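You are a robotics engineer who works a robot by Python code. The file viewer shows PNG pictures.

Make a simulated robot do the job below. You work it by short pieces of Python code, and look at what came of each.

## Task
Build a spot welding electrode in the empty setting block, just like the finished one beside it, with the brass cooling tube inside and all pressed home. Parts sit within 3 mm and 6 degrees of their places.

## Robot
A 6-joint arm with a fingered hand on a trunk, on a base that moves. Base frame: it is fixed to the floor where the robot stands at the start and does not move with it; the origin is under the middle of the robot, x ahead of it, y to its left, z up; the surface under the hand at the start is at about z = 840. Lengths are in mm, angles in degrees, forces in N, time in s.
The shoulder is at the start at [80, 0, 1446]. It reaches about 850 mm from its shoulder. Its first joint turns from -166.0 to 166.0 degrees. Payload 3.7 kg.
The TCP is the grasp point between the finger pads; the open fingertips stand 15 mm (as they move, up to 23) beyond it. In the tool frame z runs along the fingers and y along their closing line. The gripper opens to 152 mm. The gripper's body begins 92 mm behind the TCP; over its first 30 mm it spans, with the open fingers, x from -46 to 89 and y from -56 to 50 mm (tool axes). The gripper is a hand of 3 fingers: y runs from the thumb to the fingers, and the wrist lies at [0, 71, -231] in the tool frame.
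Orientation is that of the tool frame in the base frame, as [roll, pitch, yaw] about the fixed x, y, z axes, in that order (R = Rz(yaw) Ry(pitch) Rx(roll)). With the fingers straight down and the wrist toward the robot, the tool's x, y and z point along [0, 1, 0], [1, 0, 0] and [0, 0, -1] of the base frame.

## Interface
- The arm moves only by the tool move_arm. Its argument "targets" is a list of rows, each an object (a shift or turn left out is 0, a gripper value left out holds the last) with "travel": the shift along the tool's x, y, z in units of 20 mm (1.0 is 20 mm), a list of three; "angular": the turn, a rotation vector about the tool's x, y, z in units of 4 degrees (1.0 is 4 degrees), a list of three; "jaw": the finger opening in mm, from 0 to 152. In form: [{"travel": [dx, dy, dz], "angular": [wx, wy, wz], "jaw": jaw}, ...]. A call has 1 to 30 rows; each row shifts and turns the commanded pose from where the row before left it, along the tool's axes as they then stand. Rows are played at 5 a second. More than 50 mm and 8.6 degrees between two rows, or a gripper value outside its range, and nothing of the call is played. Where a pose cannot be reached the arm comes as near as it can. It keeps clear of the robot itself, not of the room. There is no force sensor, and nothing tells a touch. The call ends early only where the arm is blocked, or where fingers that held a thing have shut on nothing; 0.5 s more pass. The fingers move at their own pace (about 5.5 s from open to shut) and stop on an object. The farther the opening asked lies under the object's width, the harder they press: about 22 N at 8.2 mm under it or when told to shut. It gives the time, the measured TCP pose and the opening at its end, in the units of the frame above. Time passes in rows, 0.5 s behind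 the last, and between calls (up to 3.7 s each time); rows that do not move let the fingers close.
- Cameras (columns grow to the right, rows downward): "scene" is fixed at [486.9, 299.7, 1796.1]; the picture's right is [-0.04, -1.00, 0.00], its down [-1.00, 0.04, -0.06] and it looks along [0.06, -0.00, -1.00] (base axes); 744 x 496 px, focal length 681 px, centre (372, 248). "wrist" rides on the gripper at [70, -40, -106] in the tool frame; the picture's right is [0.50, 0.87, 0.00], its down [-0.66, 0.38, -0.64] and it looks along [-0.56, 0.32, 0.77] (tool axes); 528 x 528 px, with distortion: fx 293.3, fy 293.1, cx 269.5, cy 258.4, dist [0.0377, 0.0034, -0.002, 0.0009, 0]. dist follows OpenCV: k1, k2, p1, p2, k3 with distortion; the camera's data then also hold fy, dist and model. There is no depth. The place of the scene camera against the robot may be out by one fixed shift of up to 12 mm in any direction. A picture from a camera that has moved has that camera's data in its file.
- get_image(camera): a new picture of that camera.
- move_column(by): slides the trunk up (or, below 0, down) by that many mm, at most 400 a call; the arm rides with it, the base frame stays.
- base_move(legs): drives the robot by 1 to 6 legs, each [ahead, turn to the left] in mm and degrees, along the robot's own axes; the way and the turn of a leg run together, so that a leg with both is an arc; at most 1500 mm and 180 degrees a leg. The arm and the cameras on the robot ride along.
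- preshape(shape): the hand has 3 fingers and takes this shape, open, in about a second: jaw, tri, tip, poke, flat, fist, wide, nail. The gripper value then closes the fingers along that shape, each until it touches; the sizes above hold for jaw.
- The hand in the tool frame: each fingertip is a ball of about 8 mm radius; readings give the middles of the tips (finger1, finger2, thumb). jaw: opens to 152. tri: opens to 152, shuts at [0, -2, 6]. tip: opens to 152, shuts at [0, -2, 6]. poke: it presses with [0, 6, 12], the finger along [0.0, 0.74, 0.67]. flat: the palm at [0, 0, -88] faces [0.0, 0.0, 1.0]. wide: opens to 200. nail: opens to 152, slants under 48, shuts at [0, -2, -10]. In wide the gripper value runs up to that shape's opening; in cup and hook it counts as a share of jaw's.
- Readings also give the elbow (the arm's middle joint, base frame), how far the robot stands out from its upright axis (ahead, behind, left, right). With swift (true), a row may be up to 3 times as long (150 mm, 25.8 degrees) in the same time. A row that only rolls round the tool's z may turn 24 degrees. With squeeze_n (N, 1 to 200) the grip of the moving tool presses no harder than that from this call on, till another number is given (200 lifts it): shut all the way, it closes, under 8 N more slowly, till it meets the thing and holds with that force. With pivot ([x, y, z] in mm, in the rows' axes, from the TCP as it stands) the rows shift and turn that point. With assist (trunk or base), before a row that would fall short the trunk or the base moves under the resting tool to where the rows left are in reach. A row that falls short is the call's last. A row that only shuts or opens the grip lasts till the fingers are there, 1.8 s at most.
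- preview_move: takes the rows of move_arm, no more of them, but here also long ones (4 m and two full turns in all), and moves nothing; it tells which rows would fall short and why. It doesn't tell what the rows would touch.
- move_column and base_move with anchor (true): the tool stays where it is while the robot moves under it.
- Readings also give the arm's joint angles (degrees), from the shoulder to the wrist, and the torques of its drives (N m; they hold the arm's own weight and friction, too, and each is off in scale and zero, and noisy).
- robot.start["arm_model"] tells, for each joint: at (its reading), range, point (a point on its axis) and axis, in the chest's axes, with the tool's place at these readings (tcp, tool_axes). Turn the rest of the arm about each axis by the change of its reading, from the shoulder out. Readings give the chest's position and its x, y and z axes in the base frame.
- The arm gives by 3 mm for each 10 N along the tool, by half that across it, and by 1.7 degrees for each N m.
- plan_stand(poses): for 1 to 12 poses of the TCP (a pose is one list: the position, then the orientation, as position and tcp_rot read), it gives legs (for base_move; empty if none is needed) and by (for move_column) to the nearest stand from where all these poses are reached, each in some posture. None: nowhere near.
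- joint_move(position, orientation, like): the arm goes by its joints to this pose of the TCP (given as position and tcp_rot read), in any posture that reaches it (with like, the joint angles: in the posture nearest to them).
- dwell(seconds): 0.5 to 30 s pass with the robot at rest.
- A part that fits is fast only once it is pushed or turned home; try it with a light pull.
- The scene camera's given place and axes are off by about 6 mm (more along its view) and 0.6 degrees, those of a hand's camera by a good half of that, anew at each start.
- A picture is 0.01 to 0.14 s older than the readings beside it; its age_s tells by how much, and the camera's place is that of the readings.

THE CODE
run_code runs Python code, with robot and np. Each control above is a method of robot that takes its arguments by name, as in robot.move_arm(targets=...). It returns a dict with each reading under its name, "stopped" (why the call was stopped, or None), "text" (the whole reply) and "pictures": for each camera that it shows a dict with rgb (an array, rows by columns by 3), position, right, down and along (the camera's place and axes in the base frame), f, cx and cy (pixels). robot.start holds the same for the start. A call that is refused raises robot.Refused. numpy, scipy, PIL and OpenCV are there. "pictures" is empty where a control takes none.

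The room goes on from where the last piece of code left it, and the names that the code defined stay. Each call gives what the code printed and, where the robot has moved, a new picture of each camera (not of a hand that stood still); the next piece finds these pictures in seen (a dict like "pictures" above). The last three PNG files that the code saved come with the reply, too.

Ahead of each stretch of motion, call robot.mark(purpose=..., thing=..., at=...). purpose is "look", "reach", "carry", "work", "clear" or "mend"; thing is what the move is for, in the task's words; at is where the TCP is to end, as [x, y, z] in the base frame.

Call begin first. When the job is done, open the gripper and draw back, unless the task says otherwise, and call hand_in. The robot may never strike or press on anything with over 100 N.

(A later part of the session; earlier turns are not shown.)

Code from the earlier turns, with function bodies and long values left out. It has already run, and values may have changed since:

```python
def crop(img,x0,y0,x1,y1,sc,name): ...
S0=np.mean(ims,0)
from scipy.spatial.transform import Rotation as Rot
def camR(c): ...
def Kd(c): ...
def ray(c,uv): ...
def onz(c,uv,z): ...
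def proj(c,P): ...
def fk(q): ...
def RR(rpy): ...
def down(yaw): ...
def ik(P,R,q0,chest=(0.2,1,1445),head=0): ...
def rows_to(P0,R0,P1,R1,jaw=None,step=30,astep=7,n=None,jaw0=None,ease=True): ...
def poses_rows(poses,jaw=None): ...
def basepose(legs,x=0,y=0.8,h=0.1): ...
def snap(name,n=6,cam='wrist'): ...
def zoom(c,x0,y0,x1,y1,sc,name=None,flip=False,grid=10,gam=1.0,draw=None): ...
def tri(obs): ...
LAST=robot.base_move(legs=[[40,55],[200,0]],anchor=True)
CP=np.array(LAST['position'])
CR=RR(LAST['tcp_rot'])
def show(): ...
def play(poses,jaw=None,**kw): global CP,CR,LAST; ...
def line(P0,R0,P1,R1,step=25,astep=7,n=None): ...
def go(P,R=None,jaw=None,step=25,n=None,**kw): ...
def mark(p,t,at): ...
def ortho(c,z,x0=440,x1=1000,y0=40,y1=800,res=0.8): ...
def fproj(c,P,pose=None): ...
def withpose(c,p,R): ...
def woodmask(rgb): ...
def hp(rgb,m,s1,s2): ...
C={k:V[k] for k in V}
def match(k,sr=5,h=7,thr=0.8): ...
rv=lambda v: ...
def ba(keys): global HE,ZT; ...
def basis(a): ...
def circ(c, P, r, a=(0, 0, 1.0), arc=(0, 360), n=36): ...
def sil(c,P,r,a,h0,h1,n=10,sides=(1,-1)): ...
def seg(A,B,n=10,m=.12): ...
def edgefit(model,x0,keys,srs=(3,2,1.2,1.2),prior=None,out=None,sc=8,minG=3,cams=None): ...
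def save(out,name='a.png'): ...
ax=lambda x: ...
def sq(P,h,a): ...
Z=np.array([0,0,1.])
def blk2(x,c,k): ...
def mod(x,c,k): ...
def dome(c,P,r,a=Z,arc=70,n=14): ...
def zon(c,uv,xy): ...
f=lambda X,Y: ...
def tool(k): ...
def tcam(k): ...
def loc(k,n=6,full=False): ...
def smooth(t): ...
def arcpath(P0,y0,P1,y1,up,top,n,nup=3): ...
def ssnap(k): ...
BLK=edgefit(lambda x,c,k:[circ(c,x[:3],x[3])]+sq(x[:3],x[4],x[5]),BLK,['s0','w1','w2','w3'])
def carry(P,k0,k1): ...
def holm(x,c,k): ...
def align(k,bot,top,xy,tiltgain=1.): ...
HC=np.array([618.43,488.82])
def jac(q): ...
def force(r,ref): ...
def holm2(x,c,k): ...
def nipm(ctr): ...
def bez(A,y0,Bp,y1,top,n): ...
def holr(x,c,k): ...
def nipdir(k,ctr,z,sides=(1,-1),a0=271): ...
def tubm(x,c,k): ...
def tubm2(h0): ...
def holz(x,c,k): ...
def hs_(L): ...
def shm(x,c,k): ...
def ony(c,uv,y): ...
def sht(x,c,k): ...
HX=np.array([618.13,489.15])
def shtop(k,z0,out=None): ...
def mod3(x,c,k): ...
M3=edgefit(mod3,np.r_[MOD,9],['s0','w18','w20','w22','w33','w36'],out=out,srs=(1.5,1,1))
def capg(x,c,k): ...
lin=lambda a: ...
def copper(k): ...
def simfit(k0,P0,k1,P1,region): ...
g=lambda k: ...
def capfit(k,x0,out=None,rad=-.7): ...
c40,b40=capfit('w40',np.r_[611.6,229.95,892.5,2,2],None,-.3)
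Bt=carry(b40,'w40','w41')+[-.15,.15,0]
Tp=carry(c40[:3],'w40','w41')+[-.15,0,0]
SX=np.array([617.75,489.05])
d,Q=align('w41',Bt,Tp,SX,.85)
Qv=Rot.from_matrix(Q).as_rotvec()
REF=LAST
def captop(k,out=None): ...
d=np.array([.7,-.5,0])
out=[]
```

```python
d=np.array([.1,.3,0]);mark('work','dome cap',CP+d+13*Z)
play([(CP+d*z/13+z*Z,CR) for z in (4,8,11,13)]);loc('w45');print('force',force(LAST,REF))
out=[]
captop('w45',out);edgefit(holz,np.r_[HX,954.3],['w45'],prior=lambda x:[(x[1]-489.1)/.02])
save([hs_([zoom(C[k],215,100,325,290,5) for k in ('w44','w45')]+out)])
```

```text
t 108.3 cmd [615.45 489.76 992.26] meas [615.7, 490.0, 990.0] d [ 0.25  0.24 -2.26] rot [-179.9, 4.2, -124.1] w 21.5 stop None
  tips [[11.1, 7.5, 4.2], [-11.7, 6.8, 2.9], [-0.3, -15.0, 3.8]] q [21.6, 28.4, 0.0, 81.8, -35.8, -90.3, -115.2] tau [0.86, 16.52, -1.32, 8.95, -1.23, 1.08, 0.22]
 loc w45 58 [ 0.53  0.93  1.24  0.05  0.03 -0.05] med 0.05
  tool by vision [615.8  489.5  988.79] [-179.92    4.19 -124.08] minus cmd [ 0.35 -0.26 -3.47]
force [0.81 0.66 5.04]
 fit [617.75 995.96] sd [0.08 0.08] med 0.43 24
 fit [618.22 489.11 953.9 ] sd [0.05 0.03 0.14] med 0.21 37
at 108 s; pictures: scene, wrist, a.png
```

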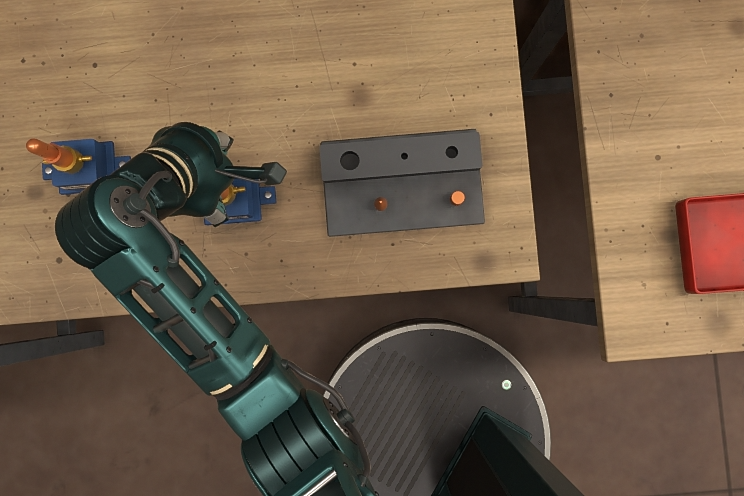

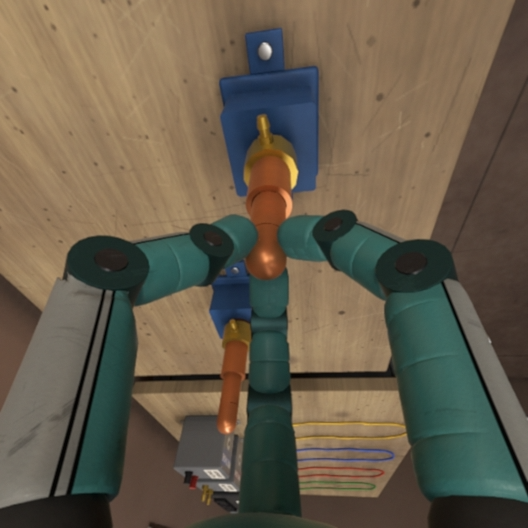

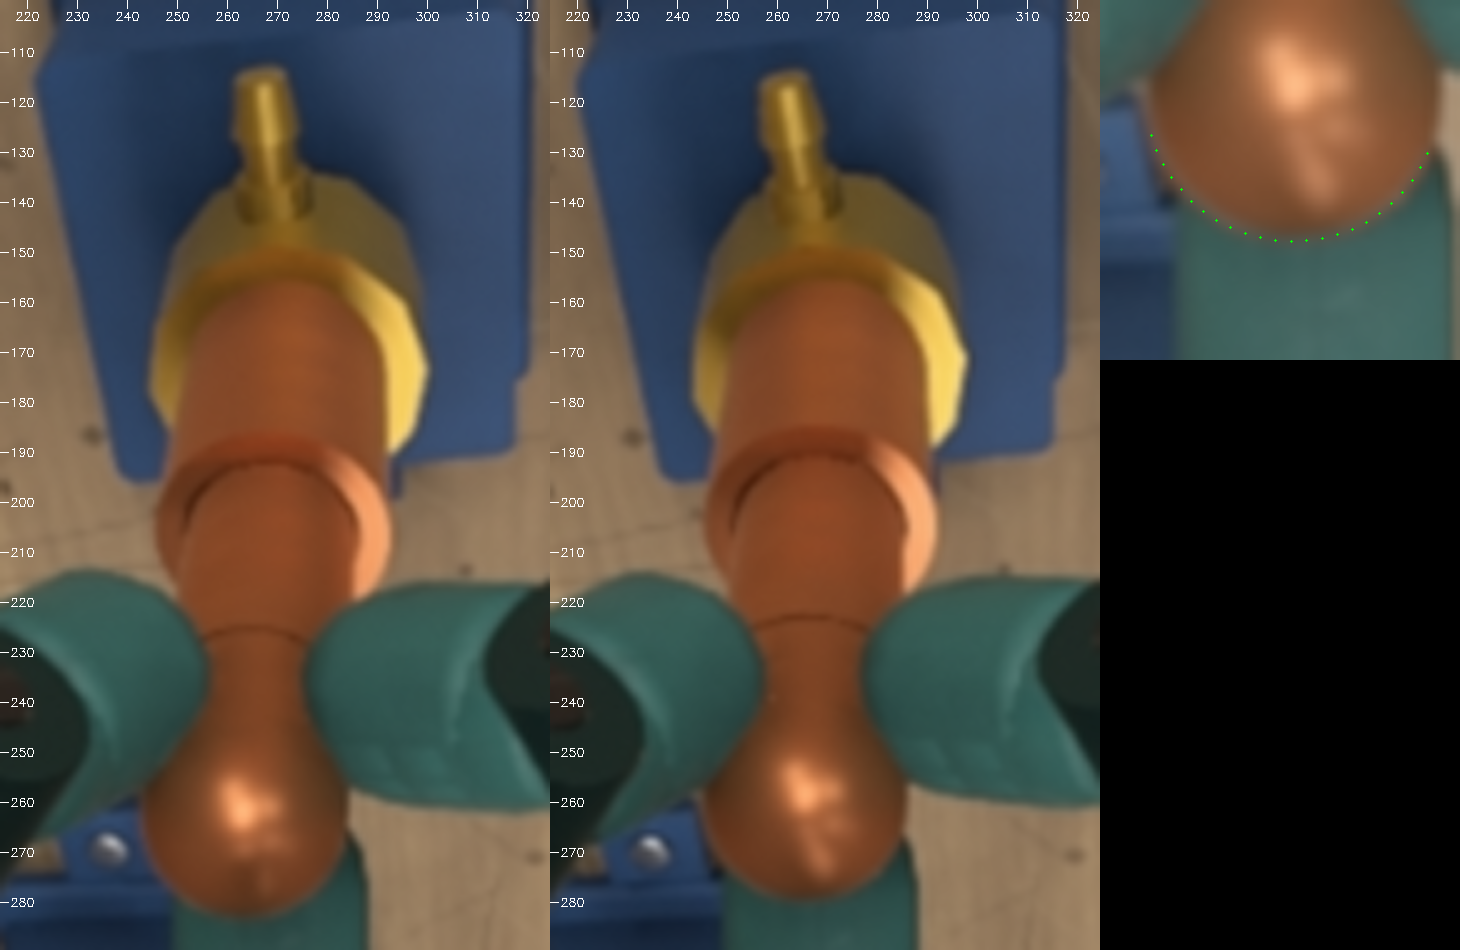

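```python
ssnap('s45')
for k in ('w42','w44','w45'):
    h=edgefit(holz,np.r_[HX,954.3],[k],prior=lambda x:[(x[2]-954.2)/.02]);print(k,nipdir(k,h[:2],910,sides=(1,),a0=273))
print(nipdir('s45',h[:2],910,sides=(1,),a0=273),nipdir('s38',[617.8,489.1],910,sides=(1,),a0=273),nipdir('s38',[617.8,489.1],910,a0=273),'model',nipdir('s38',M3[:2],910,sides=(1,),a0=273),nipdir('w45',M3[:2],910,sides=(1,),a0=273))
save([hs_([zoom(C[k],190,160,285,235,8) for k in ('s38','s45')])],'b.png')
```

```text
fit [617.94 489.09 954.2 ] sd [0.05 0.07 0.02] med 0.2 37
w42 272.2073157033309
 fit [618.33 489.09 954.2 ] sd [0.05 0.07 0.02] med 0.1 35
w44 272.02920621637105
 fit [618.22 489.   954.2 ] sd [0.05 0.07 0.02] med 0.2 37
w45 275.94211103267094
275.67317366793213 272.0661059619643 272.4797843821052 model 271.7234538192628 272.3657997218308
at 108 s; pictures: b.png
```

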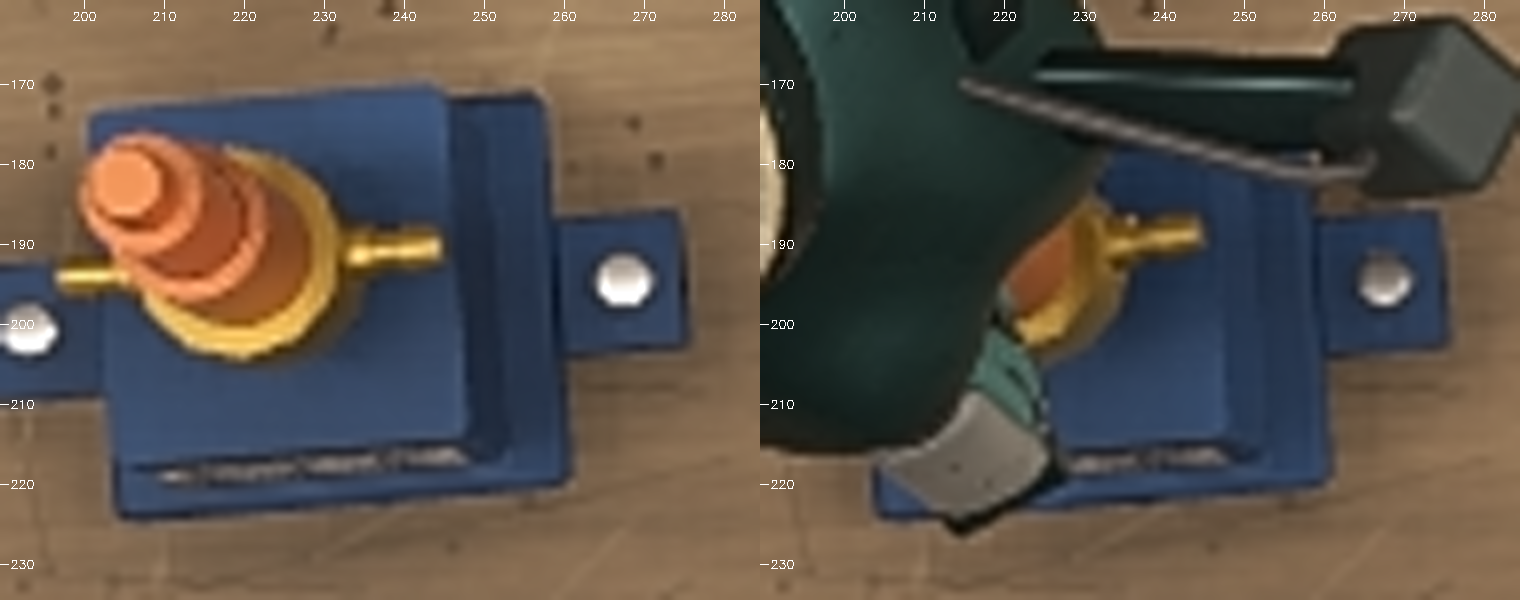

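```python
mark('work','electrode holder',CP-4*Z)
piv=CP+[2.3,-.4,0];ps=[]
for a,dz in ((-1.2,0),(-2.6,0),(-3.6,0),(-3.6,.5),(-3.6,2),(-3.6,4)):
    Q=rv([0,0,a]);ps.append((piv+Q@(CP-piv)-dz*Z,Q@CR))
play(ps);loc('w46');ssnap('s46')
h=edgefit(holz,np.r_[HX,954.3],['w46'],prior=lambda x:[(x[2]-954.2)/.02]);print(nipdir('w46',h[:2],910,sides=(1,),a0=273),nipdir('s46',h[:2],910,sides=(1,),a0=273));captop('w46')
```

```text
t 110.1 cmd [615.48 489.9  988.26] meas [615.9, 490.1, 986.9] d [ 0.42  0.2  -1.36] rot [-179.7, 4.5, -127.7] w 21.8 stop None
  tips [[11.1, 7.5, 4.2], [-11.7, 6.8, 2.9], [-0.3, -15.0, 3.8]] q [21.2, 29.1, 0.0, 80.2, -37.3, -91.6, -111.4] tau [0.49, 12.5, -1.43, 6.97, -0.63, 0.22, 0.0]
 loc w46 60 [ 0.02  0.19  0.03 -0.06  0.05  0.06] med 0.04
  tool by vision [616.1  490.25 988.02] [-179.66    4.44 -127.68] minus cmd [ 0.62  0.35 -0.23]
 fit [618.38 489.32 954.2 ] sd [0.05 0.05 0.02] med 0.1 37
272.0909640813626 271.922706122657
 fit [617.68 996.41] sd [0.08 0.07] med 0.27 23
at 110 s; pictures: scene, wrist
```

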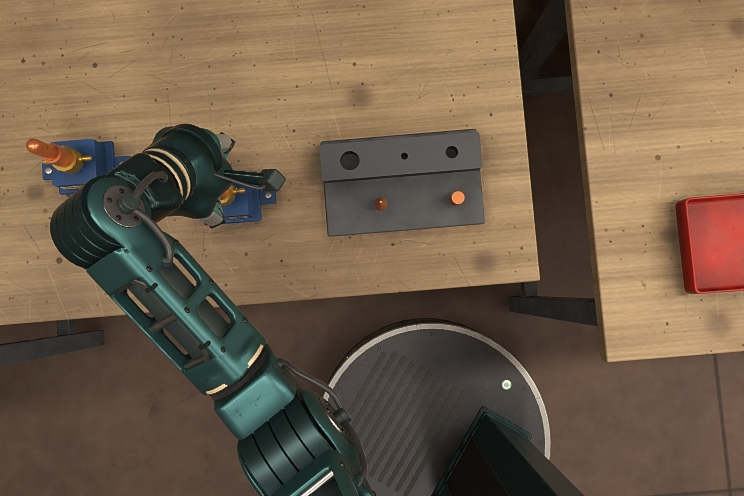

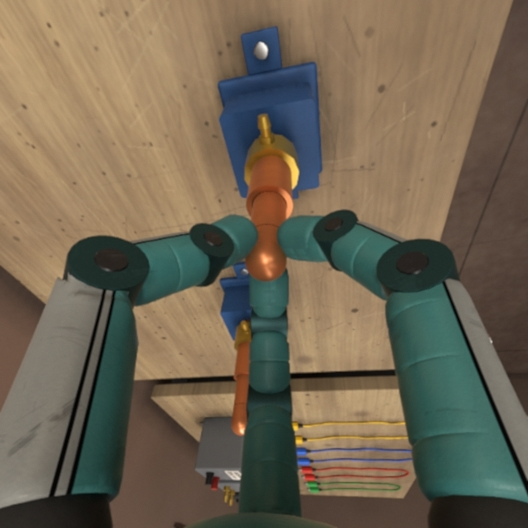

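```python
tgt=np.array([600,320,1055.]);R1=down(220);A=CP+48*Z;B=A+25*Z;D=tgt+[5,60,5];Rv=Rot.from_matrix(CR.T@R1).as_rotvec()
ps=[(CP,CR)]+[(CP+z*Z,CR) for z in (4,14,30,48)]+[((1-t)**3*A+3*t*(1-t)**2*B+3*t*t*(1-t)*D+t**3*tgt,CR@Rot.from_rotvec(Rv*smooth(t)).as_matrix()) for t in np.linspace(0,1,11)[1:]]
pv=robot.preview_move(targets=poses_rows([(CP,CR)]+ps))['text'];print(pv)
if 'short' not in pv:
    mark('clear','finished electrode',tgt)
    play(ps,jaw=[45]*3+[110]*12);loc('w47');ssnap('s47');out=[]
    mine=edgefit(mod3,np.r_[618,489.2,955,920,996.2,8.7],['s47','w47'],out=out,srs=(2,1.5,1,1))
    ref=edgefit(mod3,M3,['s47','w47'],out=out,srs=(2,1.5,1,1))
    print('nipples',nipdir('s47',mine[:2],910,a0=272),'block',270+BLK[5],'hole',HC)
    print('other caps moved (max px diff)',abs(C['s47']['rgb']/C['s47']['rgb'][215:225,350:450].mean()-S0/S0[215:225,350:450].mean())[[203,197],[380,457]].max())
    save([hs_(out),hs_([zoom(C['w47'],255,200,375,480,3,flip=True),zoom(C['s47'],10,120,290,240,4.5)])])
```

```text
every row is in reach
fingertips at the last pose, as now bent (base frame): [[587.0, 319.0, 1051.0], [605.0, 333.0, 1052.0], [610.0, 309.0, 1051.0]]
t 114.7 cmd [ 600.  320. 1055.] meas [602.0, 320.6, 1055.0] d [2.  0.6 0. ] rot [-179.9, 0.1, -139.8] w 106.1 stop None
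  tips [[54.7, 32.8, 5.9], [-54.9, 31.7, 6.2], [-0.9, -62.2, 6.2]] q [39.1, 23.7, 0.0, 105.6, -38.7, -107.4, -131.1] tau [0.42, 12.16, -0.94, 6.24, -0.87, 0.53, 0.09]
 loc w47 122 [ 0.14 -0.51  0.83  0.03 -0.05  0.  ] med 0.04
  tool by vision [ 601.53  320.48 1055.05] [-179.93    0.06 -139.78] minus cmd [1.53 0.48 0.05]
 fit [618.64 488.13 957.85 920.91 996.43   9.15] sd [0.08 0.25 0.31 0.33 0.32 0.25] med 0.16 103
 fit [669.64 691.45 954.1  919.94 995.93   8.83] sd [0.07 0.17 0.3  0.25 0.65 0.3 ] med 0.19 149
code30:8: RuntimeWarning: invalid value encountered in scalar divide
  res.append(np.r_[ctr,z]+27*a+n*(w@t/w.sum()))
nipples nan block 272.68445367236507 hole [618.43 488.82]
other caps moved (max px diff) 0.21206403
at 115 s; pictures: scene, wrist, a.png
```

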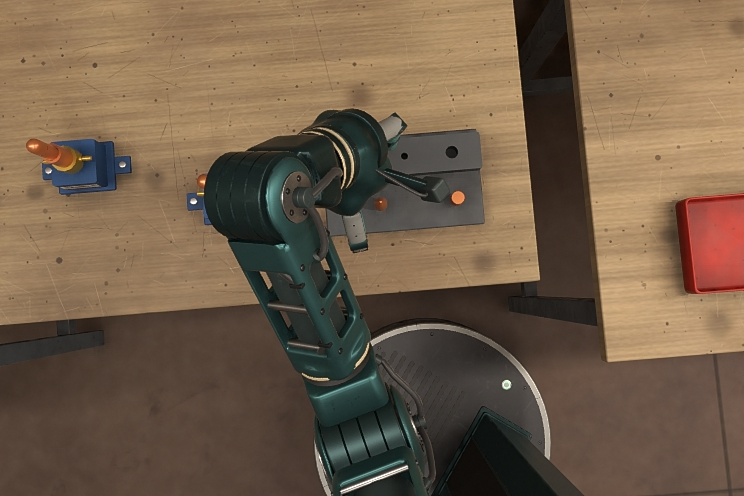

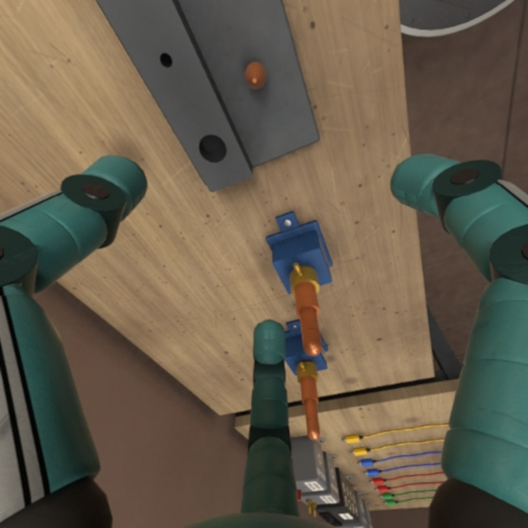

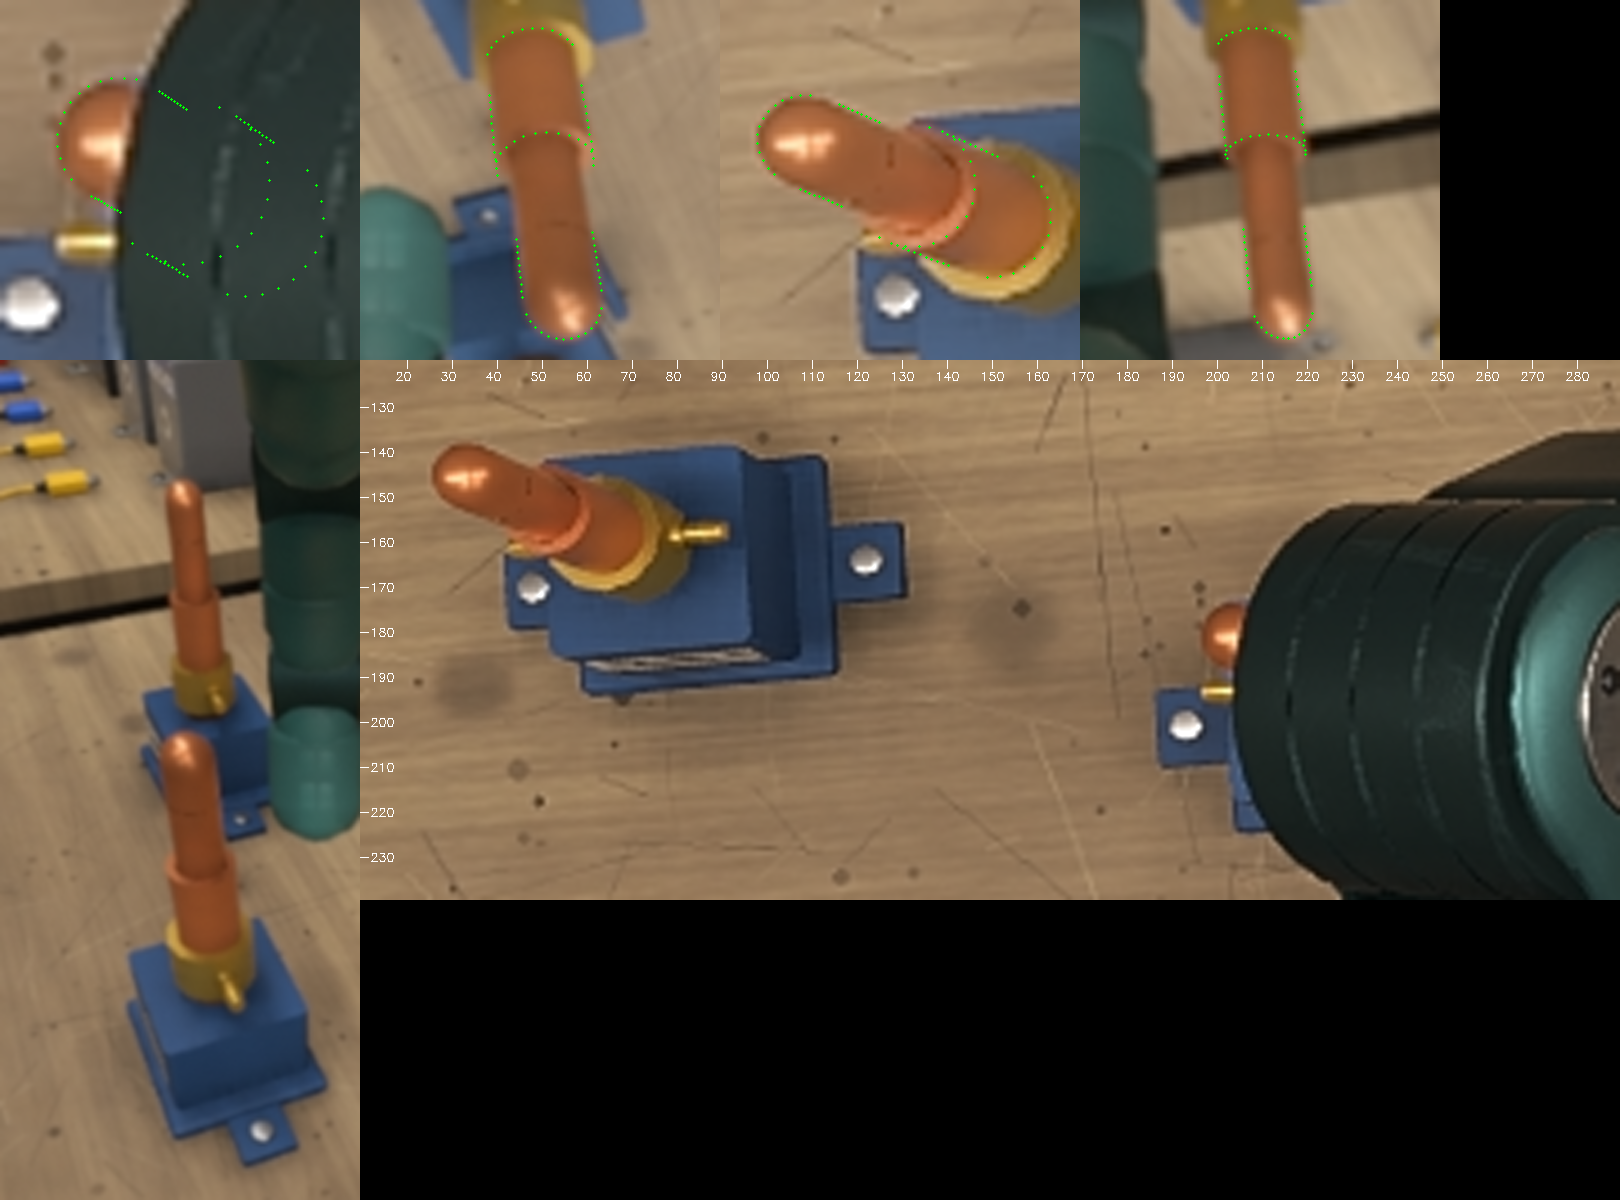

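```python
print(nipdir('w47',[618.4,489.1],910,sides=(1,),a0=272),nipdir('s47',[618.4,489.1],910,sides=(-1,),a0=272)+180,'model',nipdir('w47',M3[:2],910,sides=(1,),a0=272))
```

```text
272.4545765354821 271.55455799774813 model 272.0553360595513
at 115 s; pictures: none, as the robot has not moved
```

Request:
hand_in()

```text
Handed in.
```

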